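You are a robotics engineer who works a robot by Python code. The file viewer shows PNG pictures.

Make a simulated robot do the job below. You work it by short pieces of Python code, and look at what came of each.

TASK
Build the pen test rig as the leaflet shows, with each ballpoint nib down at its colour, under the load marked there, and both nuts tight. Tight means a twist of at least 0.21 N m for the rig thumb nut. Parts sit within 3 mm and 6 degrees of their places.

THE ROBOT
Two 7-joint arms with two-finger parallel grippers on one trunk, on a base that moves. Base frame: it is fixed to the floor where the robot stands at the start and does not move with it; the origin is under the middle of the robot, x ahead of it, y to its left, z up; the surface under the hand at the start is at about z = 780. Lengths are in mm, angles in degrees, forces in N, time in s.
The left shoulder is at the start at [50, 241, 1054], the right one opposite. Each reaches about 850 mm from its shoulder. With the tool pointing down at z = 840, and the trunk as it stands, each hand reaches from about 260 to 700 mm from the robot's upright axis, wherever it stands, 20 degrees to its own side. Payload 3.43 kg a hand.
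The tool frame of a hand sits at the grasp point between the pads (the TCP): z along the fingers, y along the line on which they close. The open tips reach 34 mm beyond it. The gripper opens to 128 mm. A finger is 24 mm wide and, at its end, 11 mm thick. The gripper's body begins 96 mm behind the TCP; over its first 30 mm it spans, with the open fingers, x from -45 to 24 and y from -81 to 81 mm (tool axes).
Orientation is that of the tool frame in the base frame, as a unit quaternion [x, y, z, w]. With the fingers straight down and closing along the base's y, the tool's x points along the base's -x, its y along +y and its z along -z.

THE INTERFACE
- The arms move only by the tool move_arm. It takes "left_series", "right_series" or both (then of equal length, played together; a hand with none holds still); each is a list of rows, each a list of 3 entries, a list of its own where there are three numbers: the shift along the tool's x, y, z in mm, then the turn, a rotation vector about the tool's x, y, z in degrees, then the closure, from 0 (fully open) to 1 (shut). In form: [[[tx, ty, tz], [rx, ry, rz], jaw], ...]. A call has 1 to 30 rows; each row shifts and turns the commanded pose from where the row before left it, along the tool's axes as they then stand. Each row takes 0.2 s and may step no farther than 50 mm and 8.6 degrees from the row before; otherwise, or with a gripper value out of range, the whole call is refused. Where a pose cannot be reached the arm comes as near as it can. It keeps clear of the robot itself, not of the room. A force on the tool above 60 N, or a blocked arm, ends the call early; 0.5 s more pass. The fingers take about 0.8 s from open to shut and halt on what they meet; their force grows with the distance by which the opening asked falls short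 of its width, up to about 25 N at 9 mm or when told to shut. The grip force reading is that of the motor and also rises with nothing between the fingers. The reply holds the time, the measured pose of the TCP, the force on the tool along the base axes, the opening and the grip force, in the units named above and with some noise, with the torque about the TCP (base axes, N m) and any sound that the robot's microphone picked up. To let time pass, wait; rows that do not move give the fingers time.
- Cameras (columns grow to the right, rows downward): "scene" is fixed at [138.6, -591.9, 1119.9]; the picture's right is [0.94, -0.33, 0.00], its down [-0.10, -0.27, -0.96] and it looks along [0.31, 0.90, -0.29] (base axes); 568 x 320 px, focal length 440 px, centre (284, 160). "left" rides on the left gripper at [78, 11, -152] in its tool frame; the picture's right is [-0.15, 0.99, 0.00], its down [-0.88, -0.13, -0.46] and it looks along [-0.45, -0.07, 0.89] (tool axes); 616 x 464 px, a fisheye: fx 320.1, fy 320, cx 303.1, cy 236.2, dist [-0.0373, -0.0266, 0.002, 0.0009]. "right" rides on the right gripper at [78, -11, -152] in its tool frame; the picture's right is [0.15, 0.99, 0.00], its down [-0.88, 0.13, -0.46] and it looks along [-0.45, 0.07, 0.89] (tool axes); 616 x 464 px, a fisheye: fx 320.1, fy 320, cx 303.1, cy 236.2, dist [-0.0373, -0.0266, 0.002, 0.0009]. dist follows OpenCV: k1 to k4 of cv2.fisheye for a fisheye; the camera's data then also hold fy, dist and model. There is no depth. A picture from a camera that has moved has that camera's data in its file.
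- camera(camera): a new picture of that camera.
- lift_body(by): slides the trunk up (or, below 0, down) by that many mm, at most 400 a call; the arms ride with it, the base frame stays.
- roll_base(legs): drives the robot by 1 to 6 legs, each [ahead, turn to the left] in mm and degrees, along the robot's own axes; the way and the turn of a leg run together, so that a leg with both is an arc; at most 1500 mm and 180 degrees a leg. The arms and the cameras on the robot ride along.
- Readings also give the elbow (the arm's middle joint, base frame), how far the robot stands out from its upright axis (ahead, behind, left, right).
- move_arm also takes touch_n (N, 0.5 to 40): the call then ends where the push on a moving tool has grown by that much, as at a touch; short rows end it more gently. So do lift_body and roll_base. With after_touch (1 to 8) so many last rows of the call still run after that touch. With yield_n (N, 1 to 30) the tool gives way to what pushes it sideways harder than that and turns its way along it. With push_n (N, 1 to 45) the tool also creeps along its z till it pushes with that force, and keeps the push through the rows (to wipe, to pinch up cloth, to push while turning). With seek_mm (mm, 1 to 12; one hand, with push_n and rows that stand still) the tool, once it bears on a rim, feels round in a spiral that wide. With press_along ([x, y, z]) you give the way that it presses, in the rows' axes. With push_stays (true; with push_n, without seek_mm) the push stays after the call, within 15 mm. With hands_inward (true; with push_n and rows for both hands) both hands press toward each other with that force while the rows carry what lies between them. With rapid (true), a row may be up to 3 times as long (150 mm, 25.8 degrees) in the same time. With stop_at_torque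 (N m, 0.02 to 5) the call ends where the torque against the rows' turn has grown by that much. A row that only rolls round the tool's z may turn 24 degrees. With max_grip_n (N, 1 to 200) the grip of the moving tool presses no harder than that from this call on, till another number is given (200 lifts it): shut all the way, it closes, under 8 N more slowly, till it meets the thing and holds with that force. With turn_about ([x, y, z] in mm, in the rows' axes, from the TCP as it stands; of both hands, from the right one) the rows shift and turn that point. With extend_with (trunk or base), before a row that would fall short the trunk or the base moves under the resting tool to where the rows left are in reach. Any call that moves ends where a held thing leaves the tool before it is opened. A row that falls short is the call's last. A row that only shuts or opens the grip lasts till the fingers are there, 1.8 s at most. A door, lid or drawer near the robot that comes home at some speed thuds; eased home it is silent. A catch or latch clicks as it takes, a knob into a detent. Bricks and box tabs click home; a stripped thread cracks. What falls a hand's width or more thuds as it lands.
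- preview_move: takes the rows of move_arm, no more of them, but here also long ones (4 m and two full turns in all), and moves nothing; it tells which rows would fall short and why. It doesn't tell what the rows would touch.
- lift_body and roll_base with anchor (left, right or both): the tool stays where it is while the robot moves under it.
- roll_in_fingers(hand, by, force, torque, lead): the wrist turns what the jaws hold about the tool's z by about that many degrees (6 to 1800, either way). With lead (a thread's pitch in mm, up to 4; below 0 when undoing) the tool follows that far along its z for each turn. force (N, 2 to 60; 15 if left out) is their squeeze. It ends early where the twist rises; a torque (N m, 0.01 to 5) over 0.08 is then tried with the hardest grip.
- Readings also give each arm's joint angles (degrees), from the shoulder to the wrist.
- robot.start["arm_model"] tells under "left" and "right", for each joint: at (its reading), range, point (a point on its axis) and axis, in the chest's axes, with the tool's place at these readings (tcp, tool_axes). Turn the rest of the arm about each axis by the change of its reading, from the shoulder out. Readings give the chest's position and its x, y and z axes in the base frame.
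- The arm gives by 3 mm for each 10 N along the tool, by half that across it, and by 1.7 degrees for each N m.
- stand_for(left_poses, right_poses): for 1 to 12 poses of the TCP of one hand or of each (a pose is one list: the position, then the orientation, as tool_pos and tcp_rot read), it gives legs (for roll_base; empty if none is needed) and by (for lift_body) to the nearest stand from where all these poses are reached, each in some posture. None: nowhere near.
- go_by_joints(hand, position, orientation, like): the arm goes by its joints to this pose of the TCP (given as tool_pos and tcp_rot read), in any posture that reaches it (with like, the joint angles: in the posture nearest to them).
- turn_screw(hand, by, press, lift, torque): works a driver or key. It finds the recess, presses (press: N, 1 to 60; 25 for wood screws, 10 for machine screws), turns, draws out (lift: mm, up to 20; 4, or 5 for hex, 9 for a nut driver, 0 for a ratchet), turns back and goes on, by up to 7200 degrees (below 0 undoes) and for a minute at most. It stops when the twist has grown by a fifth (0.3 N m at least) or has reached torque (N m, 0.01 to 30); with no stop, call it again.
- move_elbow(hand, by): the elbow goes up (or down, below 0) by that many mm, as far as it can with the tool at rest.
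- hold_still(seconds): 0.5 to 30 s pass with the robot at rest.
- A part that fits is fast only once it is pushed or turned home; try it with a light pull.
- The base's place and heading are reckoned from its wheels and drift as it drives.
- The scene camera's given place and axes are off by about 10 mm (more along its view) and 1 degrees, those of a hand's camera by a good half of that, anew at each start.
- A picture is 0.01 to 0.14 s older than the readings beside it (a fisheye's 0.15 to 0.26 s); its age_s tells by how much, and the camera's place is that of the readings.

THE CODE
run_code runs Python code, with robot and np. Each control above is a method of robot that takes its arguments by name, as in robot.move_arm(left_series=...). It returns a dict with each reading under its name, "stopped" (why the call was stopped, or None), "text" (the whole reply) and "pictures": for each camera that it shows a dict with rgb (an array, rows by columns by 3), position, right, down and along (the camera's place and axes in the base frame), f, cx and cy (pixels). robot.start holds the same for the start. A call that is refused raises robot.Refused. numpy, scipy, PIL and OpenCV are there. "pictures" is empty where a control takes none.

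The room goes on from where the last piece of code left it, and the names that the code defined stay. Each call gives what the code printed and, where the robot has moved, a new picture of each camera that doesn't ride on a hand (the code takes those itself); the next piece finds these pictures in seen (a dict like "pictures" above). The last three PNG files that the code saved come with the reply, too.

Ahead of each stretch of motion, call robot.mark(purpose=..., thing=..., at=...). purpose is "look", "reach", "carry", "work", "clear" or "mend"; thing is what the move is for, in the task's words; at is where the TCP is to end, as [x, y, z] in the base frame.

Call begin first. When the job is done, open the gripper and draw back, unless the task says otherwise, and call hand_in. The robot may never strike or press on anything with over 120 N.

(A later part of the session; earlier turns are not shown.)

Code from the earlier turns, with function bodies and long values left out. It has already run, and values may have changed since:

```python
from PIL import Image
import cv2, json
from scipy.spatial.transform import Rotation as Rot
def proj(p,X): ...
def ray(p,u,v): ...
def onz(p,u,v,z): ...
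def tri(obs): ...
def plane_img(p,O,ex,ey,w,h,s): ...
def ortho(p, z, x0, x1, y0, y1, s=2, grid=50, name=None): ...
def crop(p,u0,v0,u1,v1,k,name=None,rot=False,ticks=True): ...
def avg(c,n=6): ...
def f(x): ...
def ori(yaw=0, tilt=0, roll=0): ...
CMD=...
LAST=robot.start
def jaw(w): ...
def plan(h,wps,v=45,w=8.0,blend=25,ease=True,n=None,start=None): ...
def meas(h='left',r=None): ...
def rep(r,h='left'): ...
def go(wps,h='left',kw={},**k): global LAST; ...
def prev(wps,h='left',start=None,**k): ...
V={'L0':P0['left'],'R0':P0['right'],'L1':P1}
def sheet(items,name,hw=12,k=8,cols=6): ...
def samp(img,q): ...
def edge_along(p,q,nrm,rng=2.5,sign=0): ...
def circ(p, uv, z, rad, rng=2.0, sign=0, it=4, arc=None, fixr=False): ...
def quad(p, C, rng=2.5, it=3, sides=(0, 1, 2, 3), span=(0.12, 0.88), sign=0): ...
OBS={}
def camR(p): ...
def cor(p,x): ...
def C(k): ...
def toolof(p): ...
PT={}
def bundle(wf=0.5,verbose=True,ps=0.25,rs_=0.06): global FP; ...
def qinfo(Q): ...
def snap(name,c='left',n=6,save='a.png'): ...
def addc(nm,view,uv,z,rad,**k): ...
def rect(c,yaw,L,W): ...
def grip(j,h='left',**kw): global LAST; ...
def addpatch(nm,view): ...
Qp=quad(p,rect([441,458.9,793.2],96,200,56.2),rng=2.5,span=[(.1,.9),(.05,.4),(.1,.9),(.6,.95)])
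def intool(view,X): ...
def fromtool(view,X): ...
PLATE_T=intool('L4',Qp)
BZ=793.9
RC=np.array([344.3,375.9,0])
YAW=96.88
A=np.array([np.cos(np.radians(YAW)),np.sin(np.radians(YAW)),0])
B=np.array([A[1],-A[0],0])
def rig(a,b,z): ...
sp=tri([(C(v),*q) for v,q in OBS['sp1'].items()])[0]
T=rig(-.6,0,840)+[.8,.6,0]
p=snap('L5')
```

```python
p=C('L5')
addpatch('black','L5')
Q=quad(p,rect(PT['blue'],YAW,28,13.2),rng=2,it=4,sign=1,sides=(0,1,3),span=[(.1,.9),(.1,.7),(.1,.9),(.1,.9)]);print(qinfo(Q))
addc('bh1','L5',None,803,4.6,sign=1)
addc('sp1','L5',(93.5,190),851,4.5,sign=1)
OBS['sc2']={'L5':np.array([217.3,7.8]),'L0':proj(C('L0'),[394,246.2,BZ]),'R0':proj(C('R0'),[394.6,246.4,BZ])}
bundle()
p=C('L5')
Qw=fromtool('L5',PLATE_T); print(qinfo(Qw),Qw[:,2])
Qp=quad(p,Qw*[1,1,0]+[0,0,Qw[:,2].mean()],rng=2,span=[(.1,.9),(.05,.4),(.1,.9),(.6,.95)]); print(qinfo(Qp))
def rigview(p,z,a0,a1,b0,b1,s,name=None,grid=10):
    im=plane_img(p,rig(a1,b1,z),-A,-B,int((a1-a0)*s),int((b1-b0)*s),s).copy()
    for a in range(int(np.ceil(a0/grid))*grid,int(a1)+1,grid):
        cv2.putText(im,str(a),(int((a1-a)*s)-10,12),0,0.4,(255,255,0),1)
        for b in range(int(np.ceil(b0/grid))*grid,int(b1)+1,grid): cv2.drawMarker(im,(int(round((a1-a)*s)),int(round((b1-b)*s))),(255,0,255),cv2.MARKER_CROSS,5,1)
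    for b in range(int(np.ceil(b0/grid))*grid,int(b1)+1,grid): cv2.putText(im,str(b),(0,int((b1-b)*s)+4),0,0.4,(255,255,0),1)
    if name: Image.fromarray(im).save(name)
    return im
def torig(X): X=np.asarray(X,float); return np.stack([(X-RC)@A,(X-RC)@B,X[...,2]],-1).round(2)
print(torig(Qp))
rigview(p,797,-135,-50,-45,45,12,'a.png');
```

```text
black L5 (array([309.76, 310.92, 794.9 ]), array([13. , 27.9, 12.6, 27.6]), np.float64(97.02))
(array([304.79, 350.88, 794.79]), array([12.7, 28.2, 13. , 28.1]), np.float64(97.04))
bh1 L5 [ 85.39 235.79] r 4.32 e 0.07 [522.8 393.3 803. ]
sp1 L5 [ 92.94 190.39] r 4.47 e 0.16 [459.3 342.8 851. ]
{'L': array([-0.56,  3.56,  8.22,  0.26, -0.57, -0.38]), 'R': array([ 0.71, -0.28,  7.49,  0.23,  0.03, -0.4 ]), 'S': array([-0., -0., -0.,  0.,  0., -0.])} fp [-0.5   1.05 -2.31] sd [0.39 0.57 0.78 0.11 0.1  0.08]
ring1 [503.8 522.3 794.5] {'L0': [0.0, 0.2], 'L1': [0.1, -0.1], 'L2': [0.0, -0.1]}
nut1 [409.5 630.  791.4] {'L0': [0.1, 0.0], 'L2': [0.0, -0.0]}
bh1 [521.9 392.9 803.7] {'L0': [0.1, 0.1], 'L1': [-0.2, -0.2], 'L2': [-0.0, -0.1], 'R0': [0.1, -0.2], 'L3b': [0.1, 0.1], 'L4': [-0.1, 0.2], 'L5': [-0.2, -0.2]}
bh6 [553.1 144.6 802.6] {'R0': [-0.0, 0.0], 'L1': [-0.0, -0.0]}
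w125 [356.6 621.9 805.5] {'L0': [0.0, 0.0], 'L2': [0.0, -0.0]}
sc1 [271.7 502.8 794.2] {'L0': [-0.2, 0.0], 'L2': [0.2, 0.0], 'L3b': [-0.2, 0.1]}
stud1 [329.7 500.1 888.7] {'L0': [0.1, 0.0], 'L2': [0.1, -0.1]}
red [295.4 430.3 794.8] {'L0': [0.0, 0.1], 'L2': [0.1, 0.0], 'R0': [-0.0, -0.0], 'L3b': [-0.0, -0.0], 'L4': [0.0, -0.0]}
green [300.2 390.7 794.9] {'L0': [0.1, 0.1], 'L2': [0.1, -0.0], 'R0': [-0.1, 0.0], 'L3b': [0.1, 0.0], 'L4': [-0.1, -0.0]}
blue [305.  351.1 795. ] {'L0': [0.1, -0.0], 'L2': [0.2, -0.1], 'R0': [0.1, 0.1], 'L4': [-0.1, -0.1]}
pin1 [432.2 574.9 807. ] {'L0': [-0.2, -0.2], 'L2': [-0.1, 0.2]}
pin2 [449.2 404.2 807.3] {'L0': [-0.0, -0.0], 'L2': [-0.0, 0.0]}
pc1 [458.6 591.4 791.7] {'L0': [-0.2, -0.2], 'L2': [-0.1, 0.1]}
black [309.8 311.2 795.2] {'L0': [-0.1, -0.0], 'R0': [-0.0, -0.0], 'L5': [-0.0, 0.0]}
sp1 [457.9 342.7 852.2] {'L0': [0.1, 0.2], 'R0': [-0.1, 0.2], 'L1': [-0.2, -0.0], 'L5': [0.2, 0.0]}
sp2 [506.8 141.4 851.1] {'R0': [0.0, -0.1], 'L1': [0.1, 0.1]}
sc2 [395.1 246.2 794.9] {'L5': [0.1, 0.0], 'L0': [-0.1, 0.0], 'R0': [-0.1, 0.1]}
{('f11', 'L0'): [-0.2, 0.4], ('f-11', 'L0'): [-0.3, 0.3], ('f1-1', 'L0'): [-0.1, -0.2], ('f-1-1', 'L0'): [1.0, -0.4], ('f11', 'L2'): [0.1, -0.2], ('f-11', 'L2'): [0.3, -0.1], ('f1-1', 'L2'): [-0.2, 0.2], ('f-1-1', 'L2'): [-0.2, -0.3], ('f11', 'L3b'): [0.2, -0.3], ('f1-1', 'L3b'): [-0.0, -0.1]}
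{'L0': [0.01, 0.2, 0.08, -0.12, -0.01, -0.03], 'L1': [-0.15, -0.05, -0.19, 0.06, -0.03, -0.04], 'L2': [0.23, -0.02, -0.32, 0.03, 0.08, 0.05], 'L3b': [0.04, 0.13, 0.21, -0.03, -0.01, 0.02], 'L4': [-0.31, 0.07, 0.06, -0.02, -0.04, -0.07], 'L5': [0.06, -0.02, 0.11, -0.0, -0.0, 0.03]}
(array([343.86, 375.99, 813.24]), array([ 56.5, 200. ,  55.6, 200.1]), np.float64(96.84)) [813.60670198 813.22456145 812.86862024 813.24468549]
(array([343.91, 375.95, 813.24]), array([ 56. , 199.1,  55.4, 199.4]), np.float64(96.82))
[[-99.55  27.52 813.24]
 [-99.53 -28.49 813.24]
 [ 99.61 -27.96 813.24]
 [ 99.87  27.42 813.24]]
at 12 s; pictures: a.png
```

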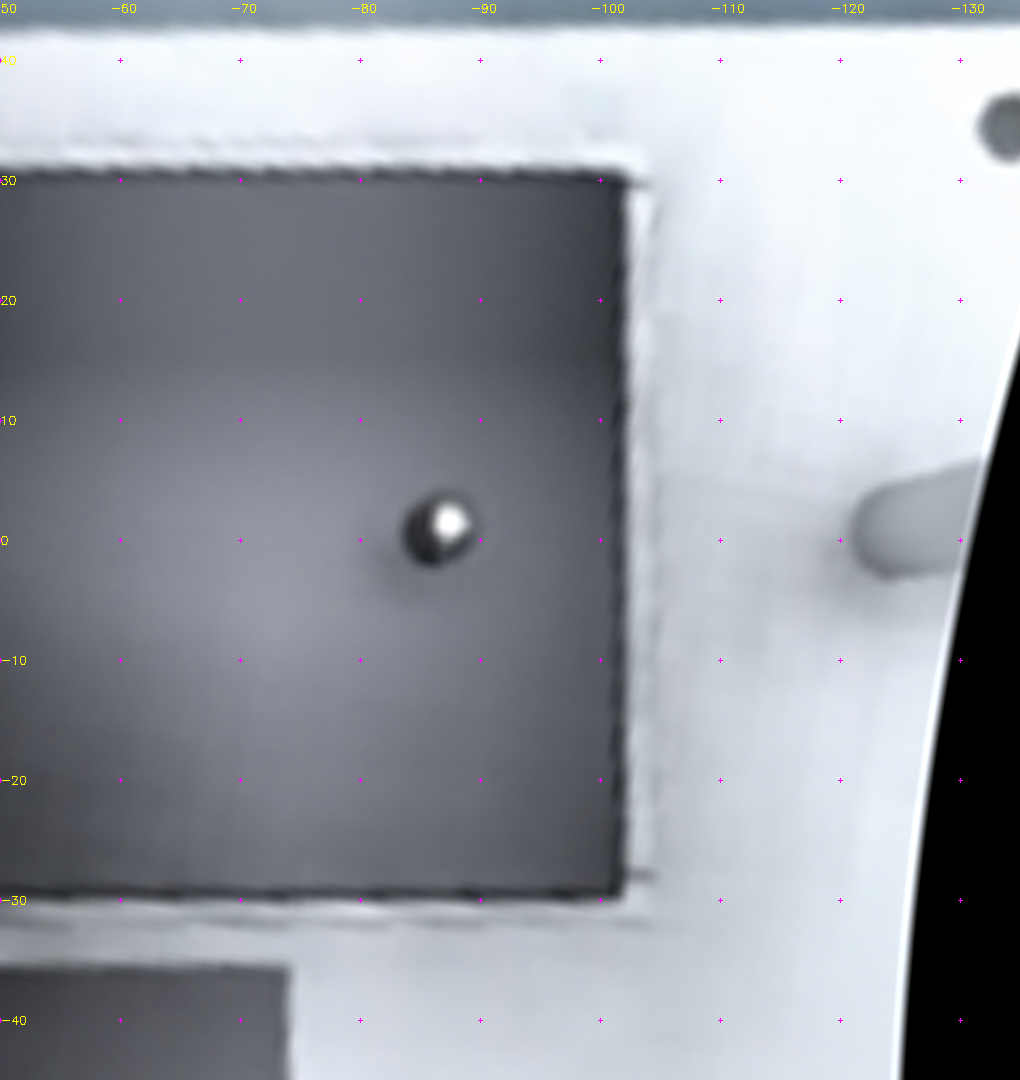

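```python
RC=RC+0.6*B
c=CMD['left'][0]+1.0*B
r=go([(c-[0,0,3],None),(c-[0,0,12],None)],v=3,blend=0,ease=False,kw=dict(touch_n=5))
p=snap('L6'); print(toolof(V['L6'])[0]); print(torig(fromtool('L6',PLATE_T)))
rigview(p,804,-135,110,-50,45,5.5,'b.png');
```

```text
t 13.2 stop stopped in row 4 (left hand): the force on the tool changed by as much as was asked; the commanded pose now lies on the row's line, as far along as the tool got pos [346.8 374.5 836.4] d [ 0.6 -1.5  8.4] dR [ 0.11 -0.4  -0.23] F [0.7, 0.7, -1.7] T [0.01, -0.01, 0.02] w 55.4 g 24.9 J [-14.8, 121.9, 1.7, 123.3, 109.7, -61.6, 129.7] el [114.0, 504.5, 1206.4]
  | left joints allow a turn about the tool's z of: [300.0, -60.0]
  | stopped in row 4 (left hand): the force on the tool changed by as much as was asked; the commanded pose now lies on the row's line, as far along as the tool got
[346.73907484 375.45612012 836.34625743]
[[-100.21   29.99  809.7 ]
 [-100.07  -26.48  809.25]
 [  99.96  -25.81  809.41]
 [  99.85   29.77  809.86]]
at 13 s; pictures: scene, a.png, b.png
```

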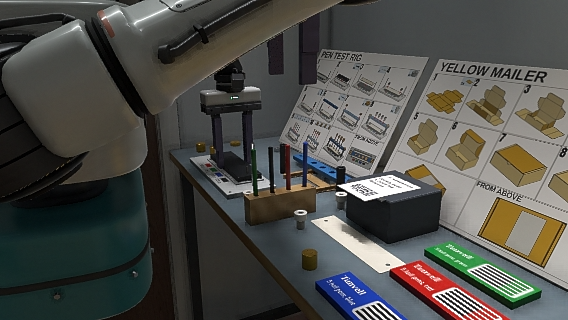

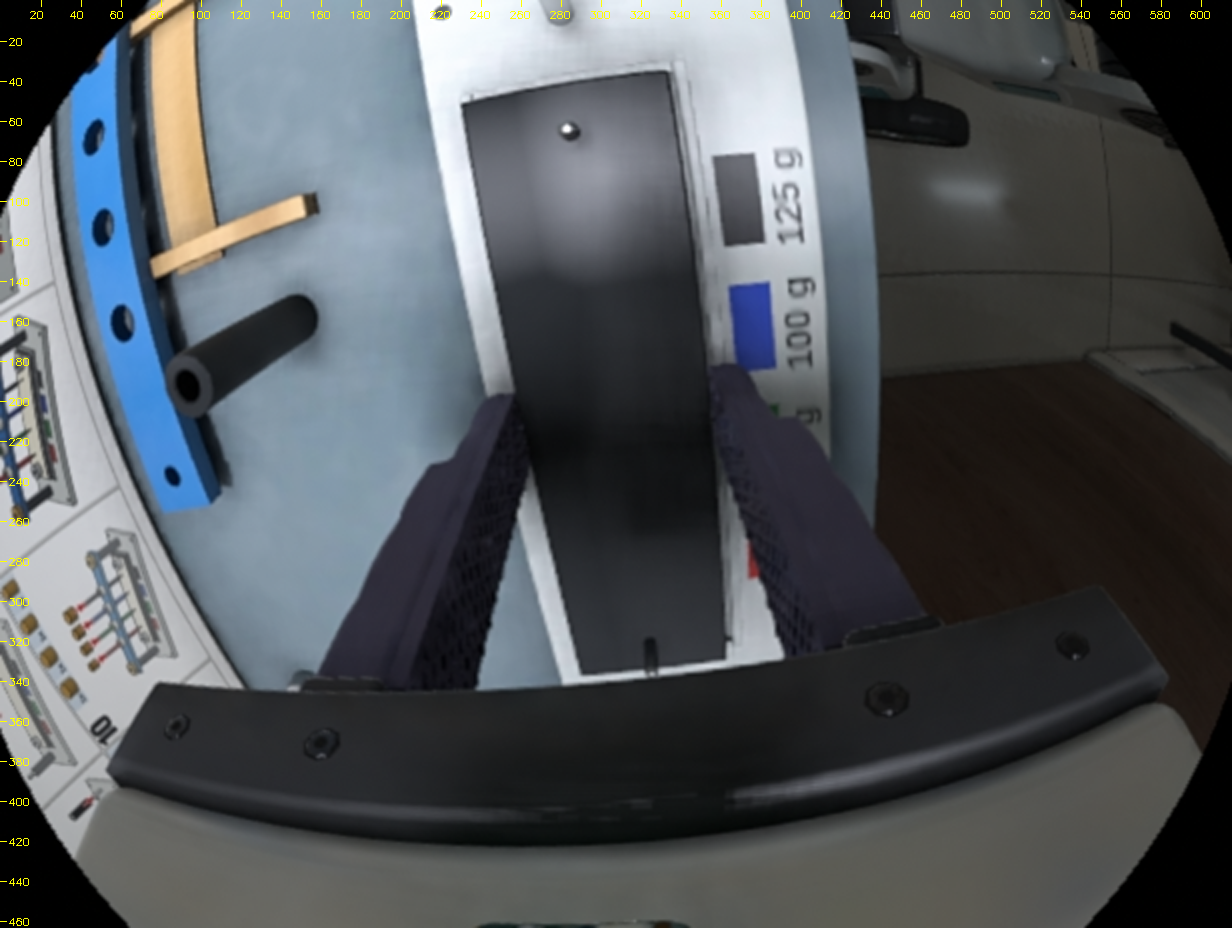

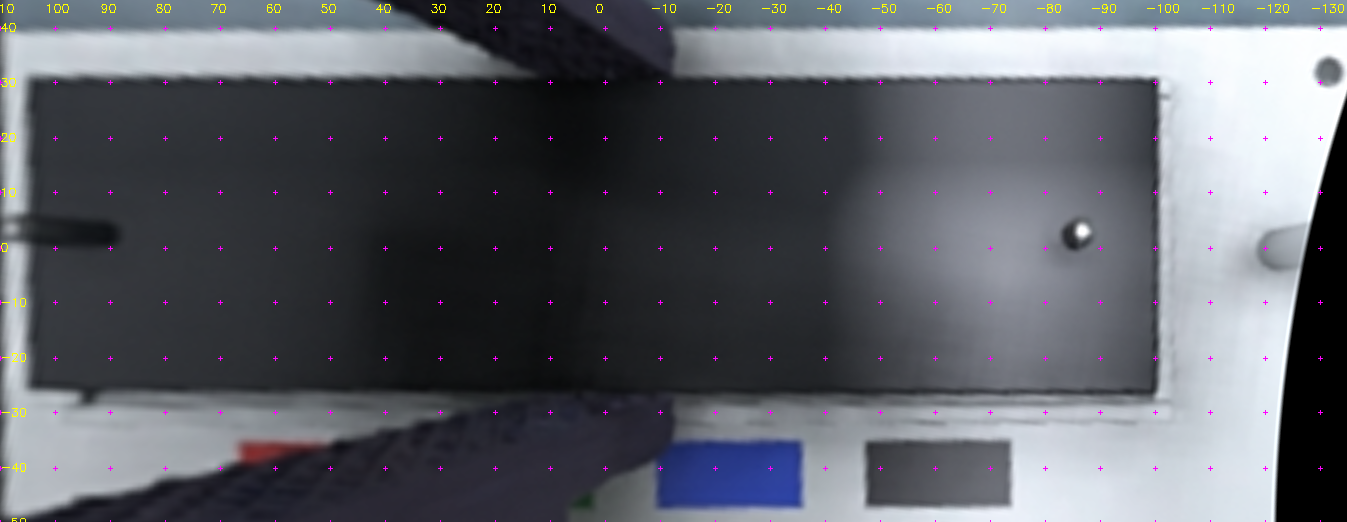

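```python
CMD['left'][0]=np.array([c[0],c[1],836.4])
def go(wps,h='left',kw={},**k):
    global LAST
    rows,end=plan(h,wps,**k)
    p,R,_=CMD[h]; path=[p.copy()]; Rs=[R]
    for s_,t_,j_ in rows:
        p=p+R.apply(s_); R=R*Rot.from_rotvec(np.radians(t_)); path.append(p); Rs.append(R)
    for i in range(0,len(rows),30):
        r=robot.move_arm(**{h+'_series':rows[i:i+30]},**kw); LAST=r
        if r['stopped']: break
    CMD[h]=end
    if r['stopped']:
        m,_=meas(h,r); best=None
        for i in range(len(path)-1):
            d=path[i+1]-path[i]; L=d@d
            t=np.clip((m-path[i])@d/L,0,1) if L>1e-9 else 0; q=path[i]+t*d; e_=np.linalg.norm(q-m)
            if best is None or e_<best[0]: best=(e_,q,Rs[i+1])
        CMD[h]=[best[1],best[2],end[2]]
    rep(r,h)
    return r
def rep(r,h='left'):
    p,R=meas(h,r)
    print('t',r['time'],'pos',p,'d',np.round(p-CMD[h][0],1),'dR',np.round(np.degrees((R*CMD[h][1].inv()).as_rotvec()),2),'F',r[h+'_wrist_force'],'T',r[h+'_wrist_torque'],'w',r[h+'_grip_width'],'g',r[h+'_gripper_force'],'J',r[h+'_joint angles'],'el',r[h+'_elbow'])
    for l in r['text'].split('\n'):
        if not l.startswith(('left_','right_','time','trunk','robot x','stands','chest','left joints','right joints')): print('  |',l)
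def rel(d,j=None,**k): return go([(CMD['left'][0]+np.array(d,float),None,j)],**k)
r=rel(-1.9*B,n=2,ease=False)
p=snap('L7',save=None); print(toolof(V['L7'])[0]); print(torig(fromtool('L7',PLATE_T)))
rigview(p,797.5,-135,-50,-45,45,10,'a.png');
```

```text
t 13.9 pos [346.4 374.7 836.5] d [ 2.1 -1.1  0.1] dR [ 0.19 -0.48 -0.23] F [0.1, -0.3, -0.9] T [0.06, -0.06, -0.02] w 55.4 g 25.2 J [-14.2, 121.8, 1.2, 123.9, 109.3, -61.5, 130.0] el [111.4, 504.0, 1211.4]
[346.02803118 374.51300475 834.53336384]
[[-101.11   29.1   808.01]
 [-100.89  -27.38  807.42]
 [  99.13  -26.42  807.48]
 [  98.94   29.16  808.06]]
at 14 s; pictures: scene, a.png
```

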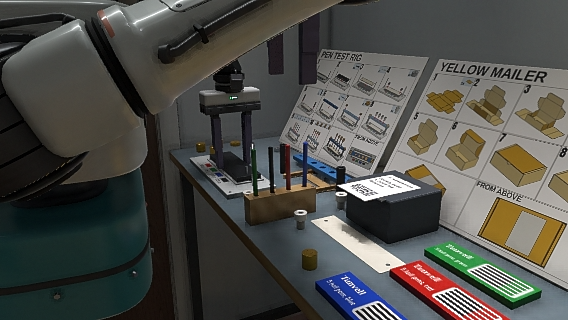

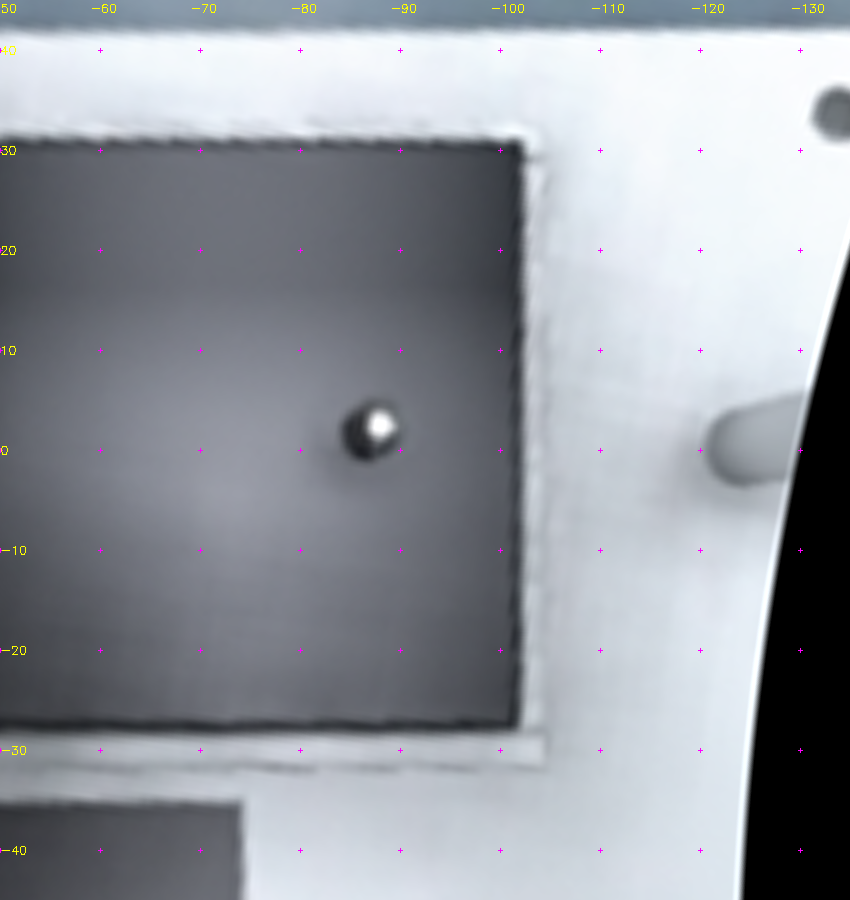

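```python
robot.mark(purpose="work",thing="dark plate",at=list(rig(-.6,0,831.5)))
r=rel(1.2*A-1.2*B,n=7,ease=False,kw=dict(push_n=6))
p=snap('L8',save=None); print(toolof(V['L8'])[0]); print(torig(fromtool('L8',PLATE_T)))
rigview(p,804.5,-135,110,-50,45,5.5,'a.png');
```

```text
t 15.5 pos [343.9 375.2 831.6] d [ 1.  -1.6 -4.8] dR [ 0.18 -0.31  0.01] F [1.9, -0.4, 3.7] T [0.02, 0.08, 0.14] w 55.4 g 25.2 J [-14.6, 121.6, 0.9, 123.8, 108.9, -61.1, 130.3] el [112.5, 505.2, 1207.1]
[343.97675704 376.03817647 832.73125574]
[[-99.15  27.67 805.91]
 [-99.23 -28.81 805.54]
 [100.8  -28.92 805.97]
 [100.9   26.66 806.33]]
at 16 s; pictures: scene, a.png
```

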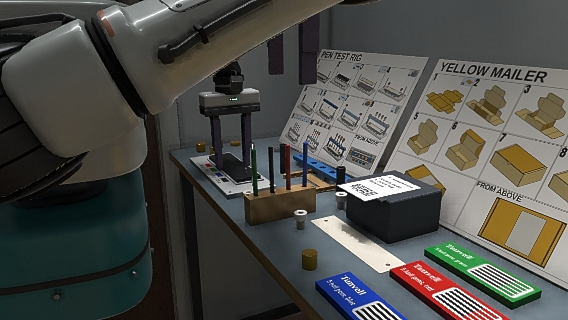

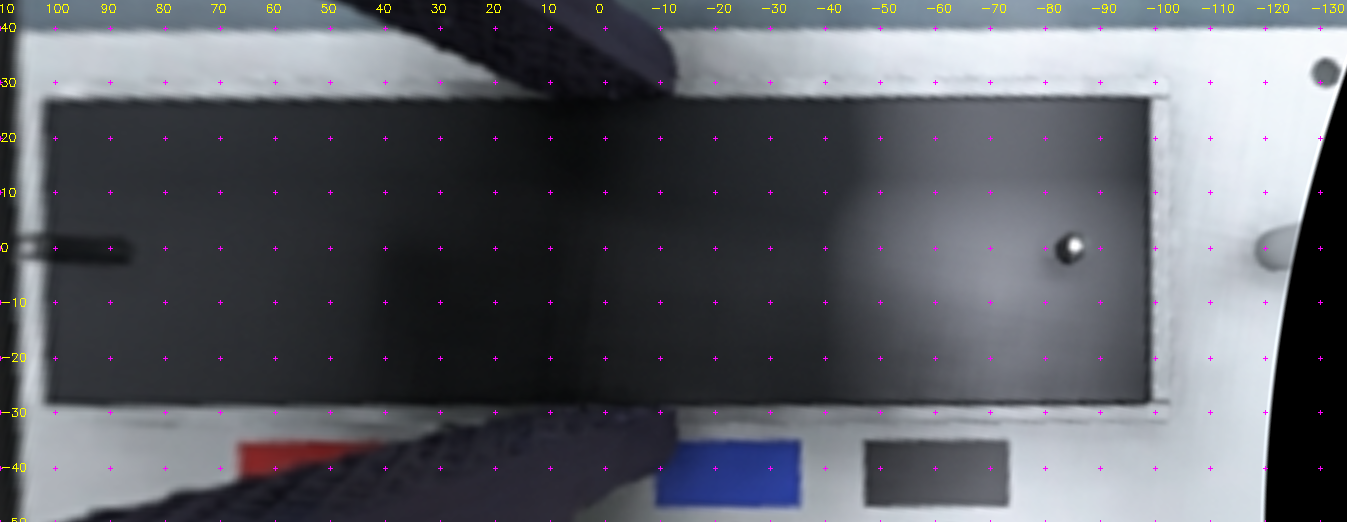

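```python
CMD['left'][0][2]=831.5
def go2(wl,wr,kl={},kr={}):
    global LAST
    N=max(len(plan('left',wl,**kl)[0]),len(plan('right',wr,**kr)[0]))
    rl,el=plan('left',wl,n=N,**kl); rr,er=plan('right',wr,n=N,**kr)
    LAST=robot.move_arm(left_series=rl,right_series=rr); CMD['left']=el; CMD['right']=er; rep(LAST,'left'); rep(LAST,'right')
prev([([420,-270,1090],ori(0),0)],h='right')
robot.mark(purpose="clear",thing="dark plate",at=list(rig(-10,0,960)))
r=grip(jaw(70))
c=CMD['left'][0].copy()
go2([(c+[0,0,70],None),(rig(-20,5,985),ori(YAW))],[([420,-270,1090],ori(0),0)])
p=snap('L9'); snap('R2','right',save='b.png')
rigview(p,805,-135,135,-50,45,5,'c.png');
```

```text
9 every row is in reach
t 17.1 pos [343.8 375.3 831.5] d [ 0.9 -1.5  0. ] dR [0.08 0.09 0.18] F [-0.7, -0.5, 0.6] T [0.02, 0.0, 0.01] w 69.5 g 0.0 J [-14.7, 121.7, 1.0, 123.8, 109.0, -61.2, 130.4] el [108.5, 505.4, 1207.1]
t 19.5 pos [353.3 355.9 983.5] d [ 1.  -0.8 -1.5] dR [ 0.09 -0.08  0.09] F [-0.2, 0.5, 0.2] T [0.0, 0.0, 0.01] w 69.5 g 0.0 J [-2.8, 129.8, 12.5, 114.6, 129.5, -80.8, 123.8] el [78.2, 476.9, 1253.0]
t 19.5 pos [ 421.  -269.3 1089.3] d [ 1.   0.7 -0.7] dR [0. 0. 0.] F [0.0, 1.1, 0.5] T [0.03, 0.01, 0.01] w 128.2 g 0.1 J [137.6, 46.5, -106.3, 89.8, -57.4, 109.0, -135.8] el [209.2, -454.6, 1217.3]
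at 20 s; pictures: scene, a.png, b.png, c.png
```

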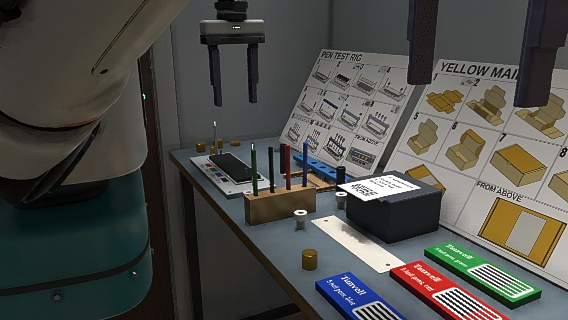

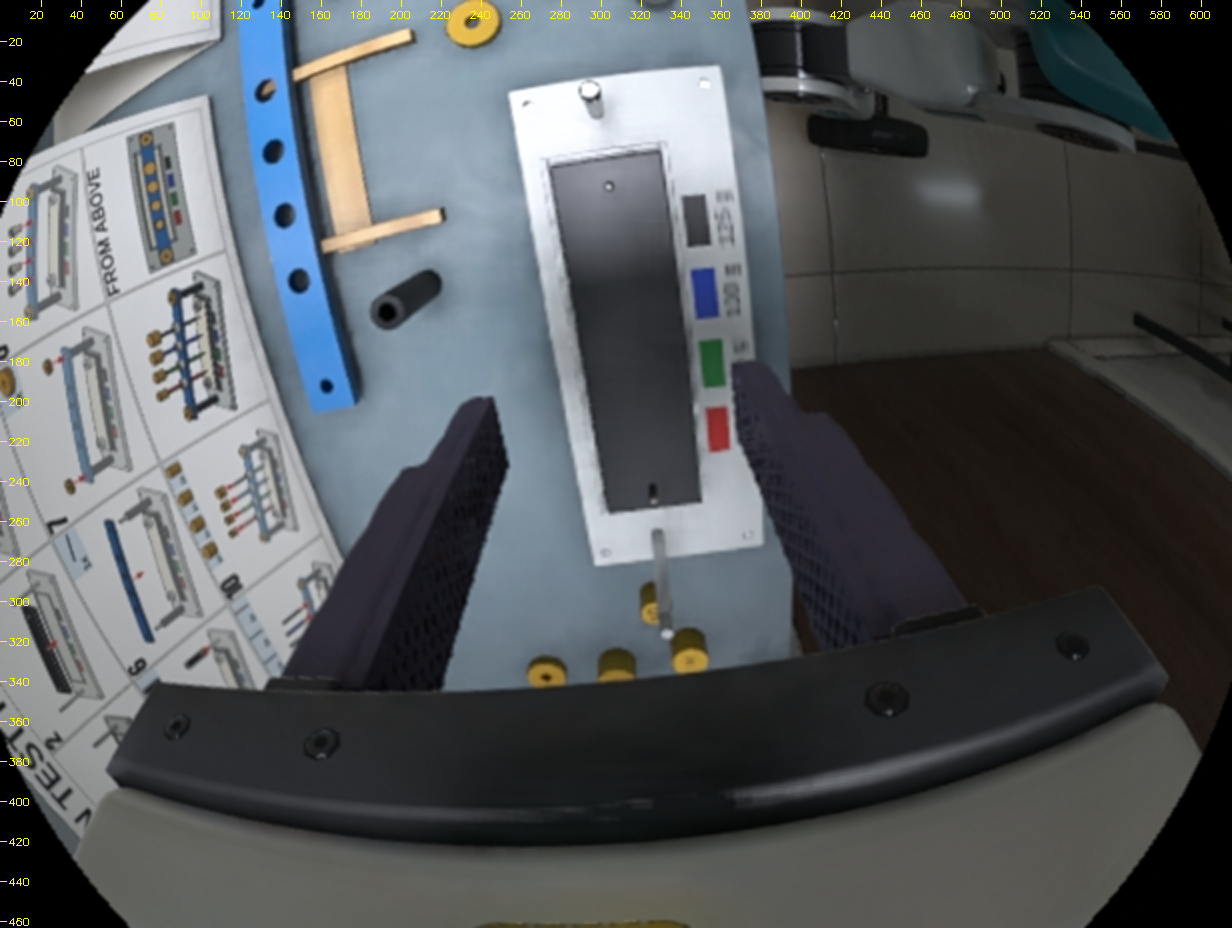

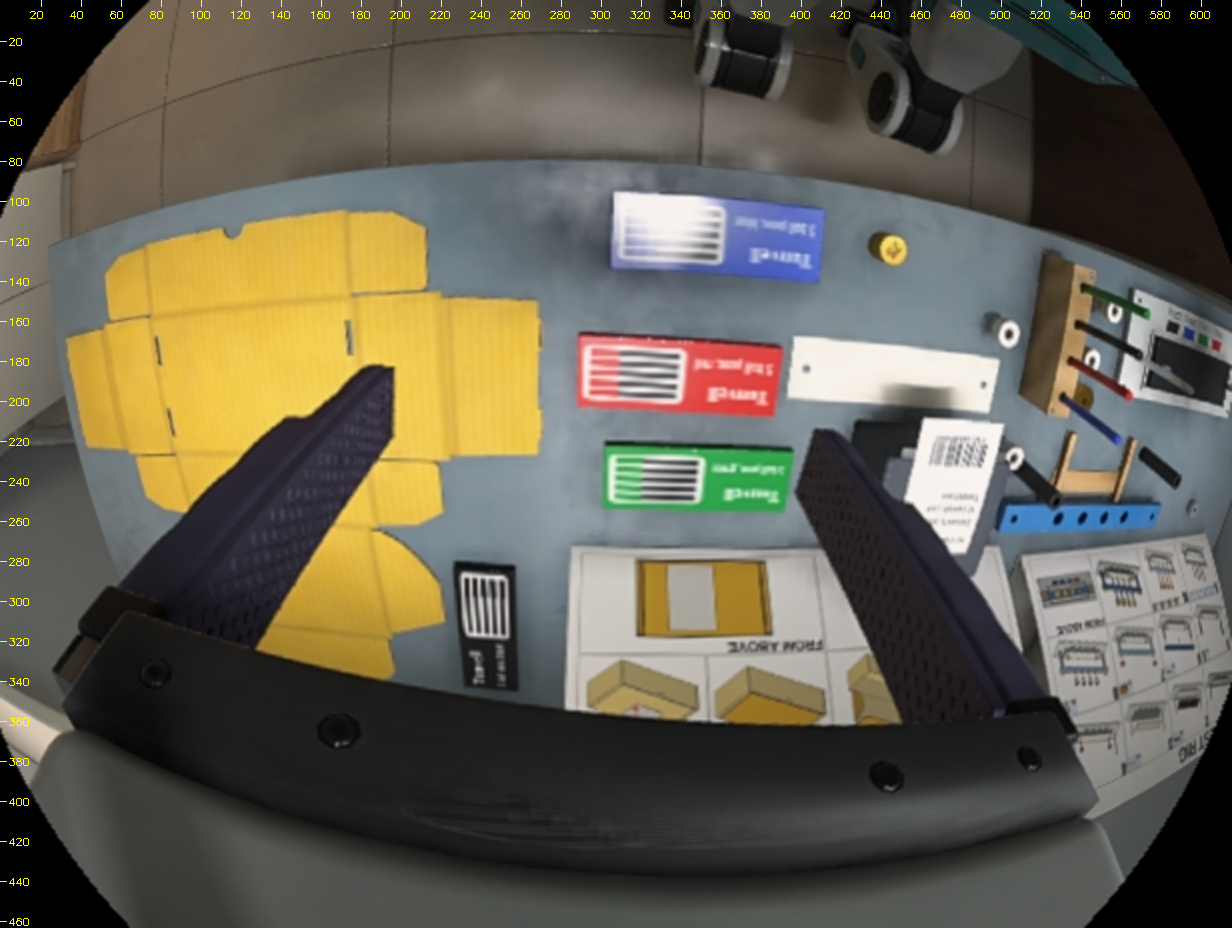

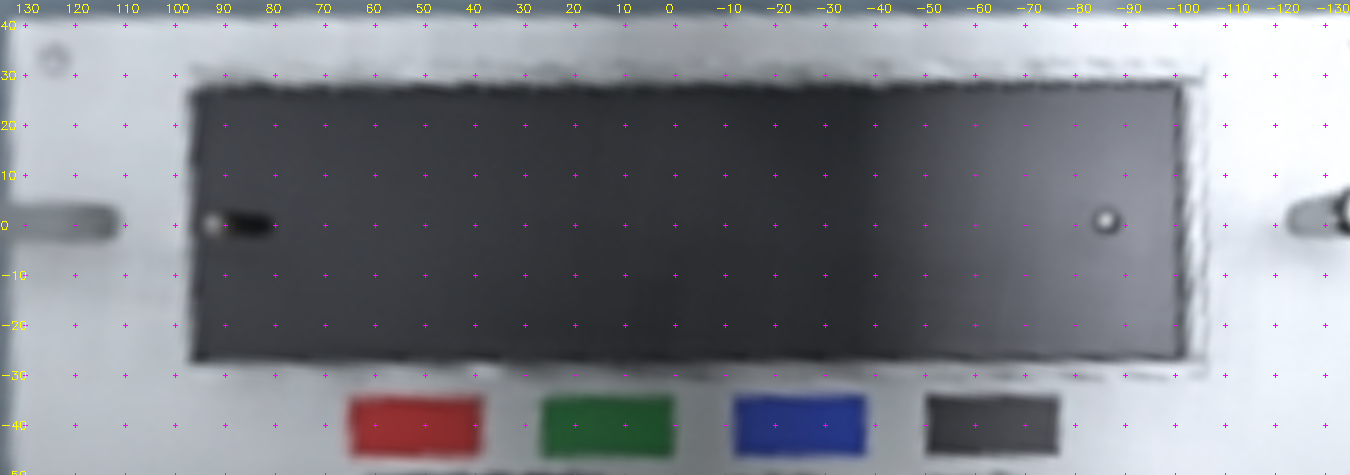

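```python
old=V['L9']; p=snap('L9',save=None); print(old['position'],V['L9']['position'],old['along'],V['L9']['along'],np.abs(old['rgb'].astype(int)-V['L9']['rgb']).mean())
snap('R2','right',save=None); snap('S2','scene',save=None)
for nm in ['red','green','blue','black']:
    Q=quad(C('L9'),rect(PT[nm]-1.5*A,YAW,28,13.2),rng=3,it=4,sign=1); OBS[nm]['L9']=proj(C('L9'),Q.mean(0)); print(nm,qinfo(Q),PT[nm].round(1))
addc('bh1','L9',(162.5,192),803,4.6,sign=1); addc('sp1','L9',(193,155),852,4.5,sign=1)
crop(V['R2'],385,110,590,290,6,'a.png')
crop(V['S2'],290,160,450,285,8,'b.png')
```

```text
[ 351.3  277.5 1134.1] [ 351.3  277.5 1134.1] [ 0.0141  0.4576 -0.889 ] [ 0.0141  0.4576 -0.889 ] 0.47087135206747277
red (array([296.83, 427.1 , 794.81]), array([12.3, 26.4, 12.6, 28.2]), np.float64(95.2)) [295.4 430.3 794.8]
green (array([301.81, 387.78, 794.93]), array([12.1, 28.3, 12.9, 26.8]), np.float64(96.52)) [300.2 390.7 794.9]
blue (array([306.65, 348.36, 795.04]), array([12. , 27.1, 12.9, 27.5]), np.float64(97.1)) [305.  351.1 795. ]
black (array([311.57, 308.95, 795.16]), array([12.3, 27.1, 12.5, 27.6]), np.float64(97.21)) [309.8 311.2 795.2]
bh1 L9 [162.8  192.72] r 4.1 e 0.11 [522.7 390.6 803. ]
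sp1 L9 [193.06 155.6 ] r 4.4 e 0.13 [458.8 340.2 852. ]
at 20 s; pictures: a.png, b.png
```

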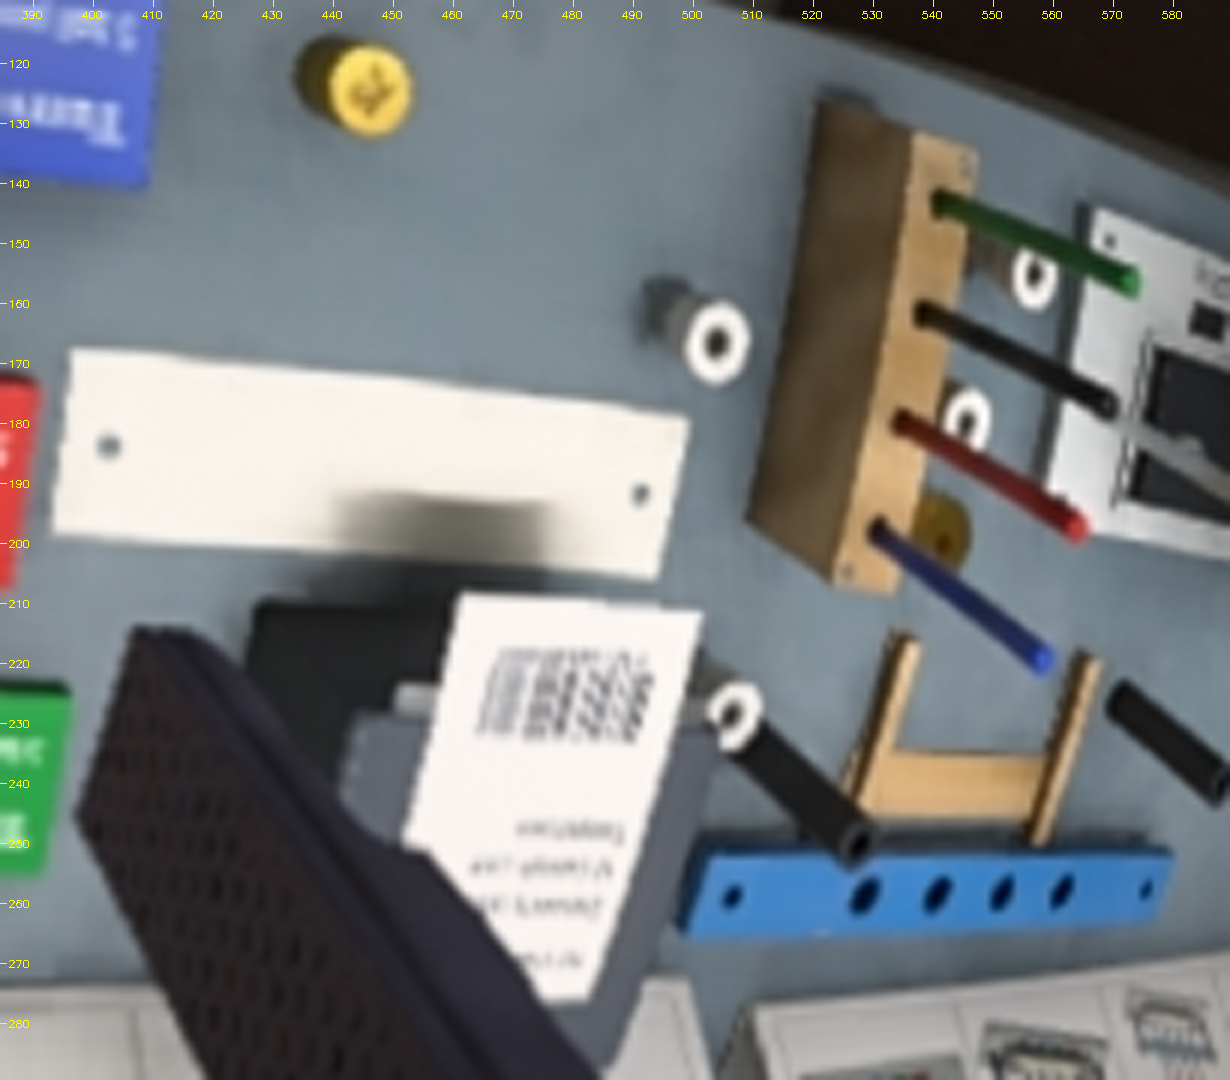

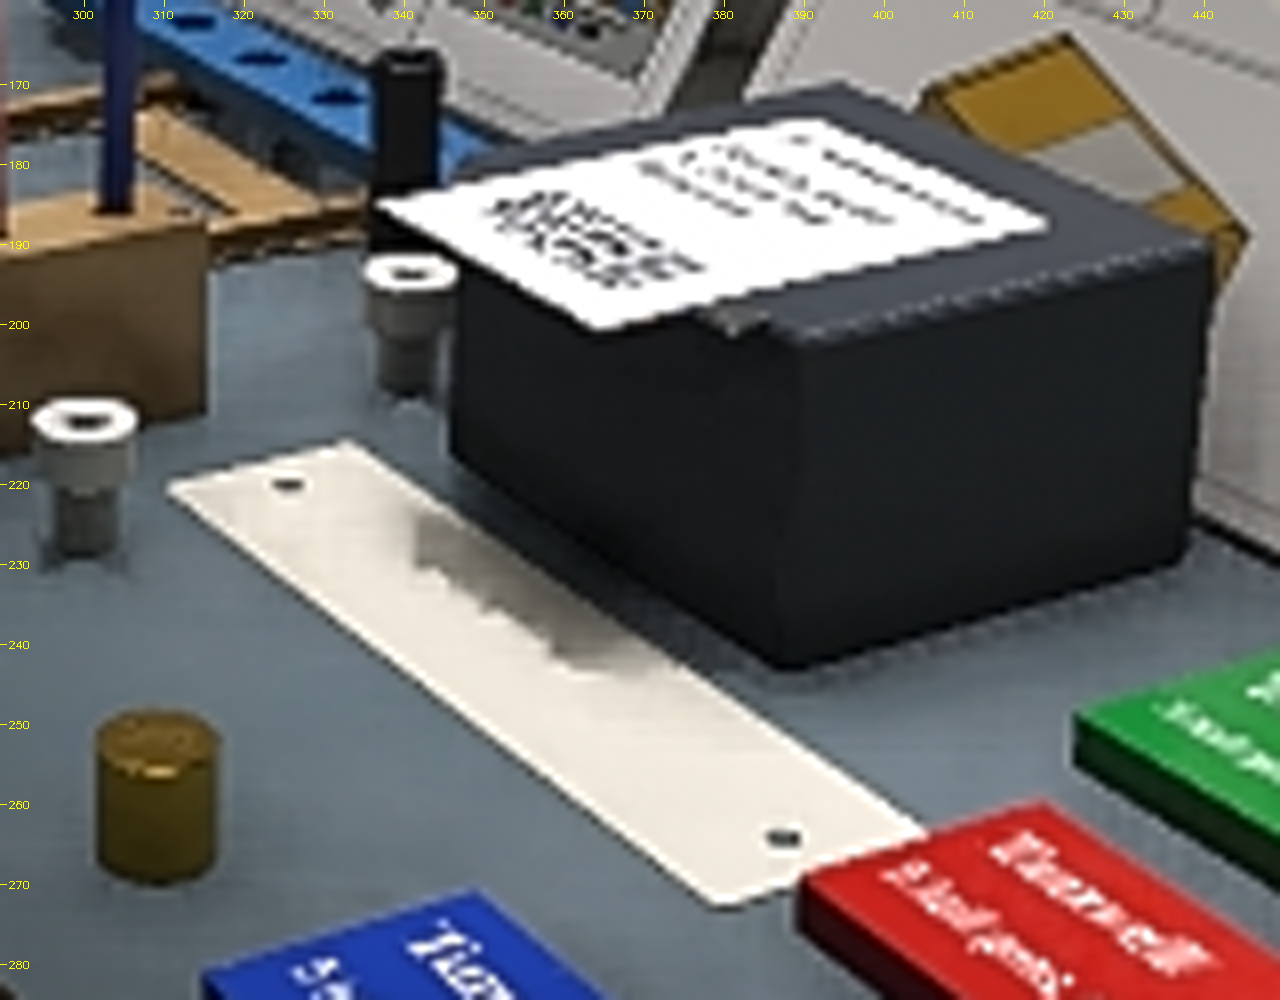

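```python
def settle(t=0.5):
    global LAST
    LAST=robot.hold_still(seconds=t); return LAST
rep(settle())
old=V['L9']; p=snap('L9',save=None); print(old['position'],V['L9']['position'],old['along'],V['L9']['along'],np.abs(old['rgb'].astype(int)-V['L9']['rgb']).mean())
print(toolof(V['L9'])[0],LAST['robot x, y, heading'],LAST['chest position'],LAST['chest axes'])
for nm in ['red','green','blue','black']:
    Q=quad(C('L9'),rect(PT[nm]-1*A,YAW,28,13.2),rng=3,it=4,sign=1); OBS[nm]['L9']=proj(C('L9'),Q.mean(0)); print(nm,qinfo(Q),PT[nm].round(1))
addc('bh1','L9',(162.5,192),803,4.6,sign=1); addc('sp1','L9',(193,155),852,4.5,sign=1)
old=V['R2'];snap('R2','right',save=None);print(old['position'],V['R2']['position'],np.abs(old['rgb'].astype(int)-V['R2']['rgb']).mean())
```

```text
t 20.0 pos [353.2 356.  983.2] d [ 0.9 -0.7 -1.8] dR [ 0.09 -0.08  0.18] F [0.3, -0.5, -0.3] T [-0.03, 0.02, 0.02] w 69.5 g 0.0 J [-2.8, 129.8, 12.5, 114.6, 129.5, -80.7, 123.8] el [78.2, 476.9, 1253.0]
[ 351.3  277.5 1134.1] [ 351.3  277.6 1133.9] [ 0.0141  0.4576 -0.889 ] [ 0.0138  0.4576 -0.889 ] 2.0539621118823703
[353.24777312 355.81635575 981.61541427] [-0.7, 0.5, 0.1] [-1.3, 0.1, 1053.5] [[1.0, 0.0, 0.0], [0.0, 1.0, 0.0], [0.0, 0.0, 1.0]]
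red (array([296.14, 427.67, 794.81]), array([12.6, 28. , 11.8, 26.6]), np.float64(97.33)) [295.4 430.3 794.8]
green (array([300.97, 388.12, 794.93]), array([12.9, 28. , 12.1, 26.9]), np.float64(97.08)) [300.2 390.7 794.9]
blue (array([305.85, 348.82, 795.04]), array([12.9, 27.9, 11.7, 27. ]), np.float64(96.44)) [305.  351.1 795. ]
black (array([310.79, 309.42, 795.16]), array([12.7, 27.1, 12.2, 27.4]), np.float64(96.67)) [309.8 311.2 795.2]
bh1 L9 [163.1  192.94] r 4.12 e 0.12 [522.1 391.  803. ]
sp1 L9 [193.55 155.79] r 4.37 e 0.09 [458.2 340.5 852. ]
[ 343.7 -280.6 1242.7] [ 343.4 -280.1 1242.9] 1.7678244887296612
at 20 s; pictures: scene
```

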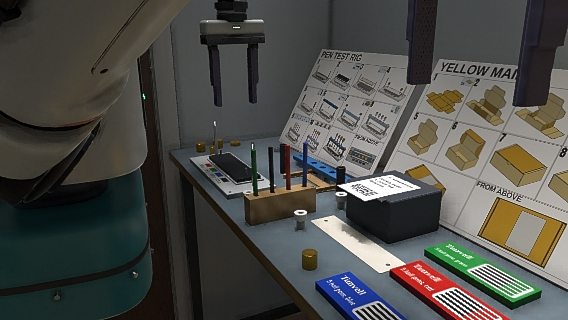

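```python
for k in V:
    if k[0]=='L' and 'tool' in V[k]:
        t,R=toolof(V[k]); t2,R2=V[k]['tool']; print(k,(t2-t).round(1),np.degrees((R2*R.inv()).as_rotvec()).round(2))
OBS['stud1']['L9']=np.array([333.3,316.2]); OBS['stud2']={'L9':np.array([294.3,44.3]),'R0':proj(C('R0'),[378.6,312.6,793.9])}
addc('nut2','L9',(236,11),793,4); addc('nut2','R0',(392.8,196.2),793,3.5)
addc('ph2','R2',(402.7,183.9),784,3,sign=-1); addc('ph1','R2',(491.3,191.9),784,3,sign=-1); addc('ph1','R0',(302.9,190.7),784,3,sign=-1)
OBS['ph1']['S2']=np.array([325.5,220.]); OBS['ph2']['S2']=np.array([387.3,264.2])
addc('w75','R2',(446.3,124.6),808,11.5); addc('w75','R0',(213.4,121.8),808,11.5); OBS['w75']['S2']=np.array([309.2,252.3])
addc('bu4','R2',(504,166.5),812,4.5,sign=1); addc('bu4','R0',(301.5,158.3),812,4.5,sign=1); OBS['bu4']['S2']=np.array([300.2,212.1])
addc('bu3','R2',(506.5,228.5),812,4.5,sign=1); addc('bu3','R0',(326.6,234.2),812,4.5,sign=1); OBS['bu3']['S2']=np.array([340.7,193.7])
addc('bu1','R2',(556.8,155.2),812,4.5,sign=1); addc('bu1','R0',(403.6,133.5),812,4.5,sign=1); addc('bu1','L0',(112,154.5),812,4.5,sign=1)
addc('bu2','R2',(545.7,180),812,4.5,sign=1); addc('bu2','R0',(384.7,169.2),812,4.5,sign=1); addc('bu2','L0',(114.5,189.5),812,4.5,sign=1)
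addc('bh6','R2',(506.7,259),803,4.5,sign=1); addc('bh1','R2',(575.6,257.6),803,4.5,sign=1)
OBS['sp2'].update(R2=np.array([527.4,249.9]),S2=np.array([340.5,166.8]))
OBS['lab1']={'R0':np.array([282.8,214.1]),'R2':np.array([501.8,211.5]),'S2':np.array([335.8,185.])}
OBS['lab2']={'R0':np.array([221.8,213.2]),'R2':np.array([461.2,208.1]),'S2':np.array([364.3,201.])}
OBS['pr2']={'R0':np.array([209.7,236.]),'R2':np.array([443.7,228.8]),'S2':np.array([390.,202.])}
for nm,a,b,c in [('pg',(368.6,127.6),(572.7,156.2),(253.2,148.7)),('pk',(365.8,159.4),(568.7,176.9),(270.1,146.9)),('pr',(360.4,190.4),(563.9,197),(287.2,144.3)),('pb',(356.5,222.6),(558.3,219),(304.9,141.8))]:
    OBS[nm]={'R0':np.array(a),'R2':np.array(b),'S0':np.array(c)}
for nm,q in [('red',(207.7,164.4)),('green',(212.8,169.1)),('blue',(218.3,174.1)),('black',(224.1,179.4))]: OBS[nm]['S0']=np.array(q)
bundle(ps=0.7,rs_=0.15)
```

```text
L0 [0.  0.2 0. ] [ 0.03 -0.05  0.  ]
L1 [-1.1 -0.7 -0.1] [-0.16 -0.26 -0.27]
L2 [ 0.2 -0.  -0. ] [-0.04 -0.03 -0.  ]
L3 [-0.5 -1.4 -0.3] [ 0.09  0.03 -0.06]
L3b [-0.5 -1.4 -0.3] [ 0.09  0.03 -0.06]
L4 [ 1.  -1.5 -0.9] [ 0.03 -0.08  0.05]
L5 [ 1.6 -0.6 -0.2] [ 0.11 -0.17 -0.15]
L6 [ 0.1 -1.   0.1] [ 0.04 -0.19 -0.13]
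L7 [0.4 0.2 2. ] [ 0.14 -0.12 -0.05]
L8 [-0.1 -0.8 -1.1] [ 0.05 -0.2  -0.11]
L9 [-0.   0.2  1.6] [ 0.04  0.03 -0.03]
nut2 L9 [236.23  10.57] r 4.03 e 0.09 [424.2 191.2 793. ]
nut2 R0 [392.96 196.62] r 3.85 e 0.24 [423.9 192.2 793. ]
Traceback (most recent call last):
  File "code26", line 7, in <module>
    addc('ph2','R2',(402.7,183.9),784,3,sign=-1); addc('ph1','R2',(491.3,191.9),784,3,sign=-1); addc('ph1','R0',(302.9,190.7),784,3,sign=-1)
    ~~~~^^^^^^^^^^^^^^^^^^^^^^^^^^^^^^^^^^^^^^^^
  File "code12", line 4, in addc
    q,r_,e_=circ(C(view),uv,z,rad,**k); OBS.setdefault(nm,{})[view]=q; print(nm,view,q.round(2),'r',round(r_,2),'e',round(e_,2),onz(C(view),*q,z).round(1))
            ~~~~^^^^^^^^^^^^^^^^^^^^^^
  File "code7", line 42, in circ
    s_=least_squares(lambda x:np.linalg.norm(W-x[:2],axis=1)-(rad if fixr else x[2]),np.r_[c,rad],loss='cauchy',f_scale=.25)
  File "code7", line 42, in <lambda>
    s_=least_squares(lambda x:np.linalg.norm(W-x[:2],axis=1)-(rad if fixr else x[2]),np.r_[c,rad],loss='cauchy',f_scale=.25)
                                             ~^~~~~~
ValueError: operands could not be broadcast together with shapes (0,) (2,)
at 20 s; pictures: none, as the robot has not moved
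```

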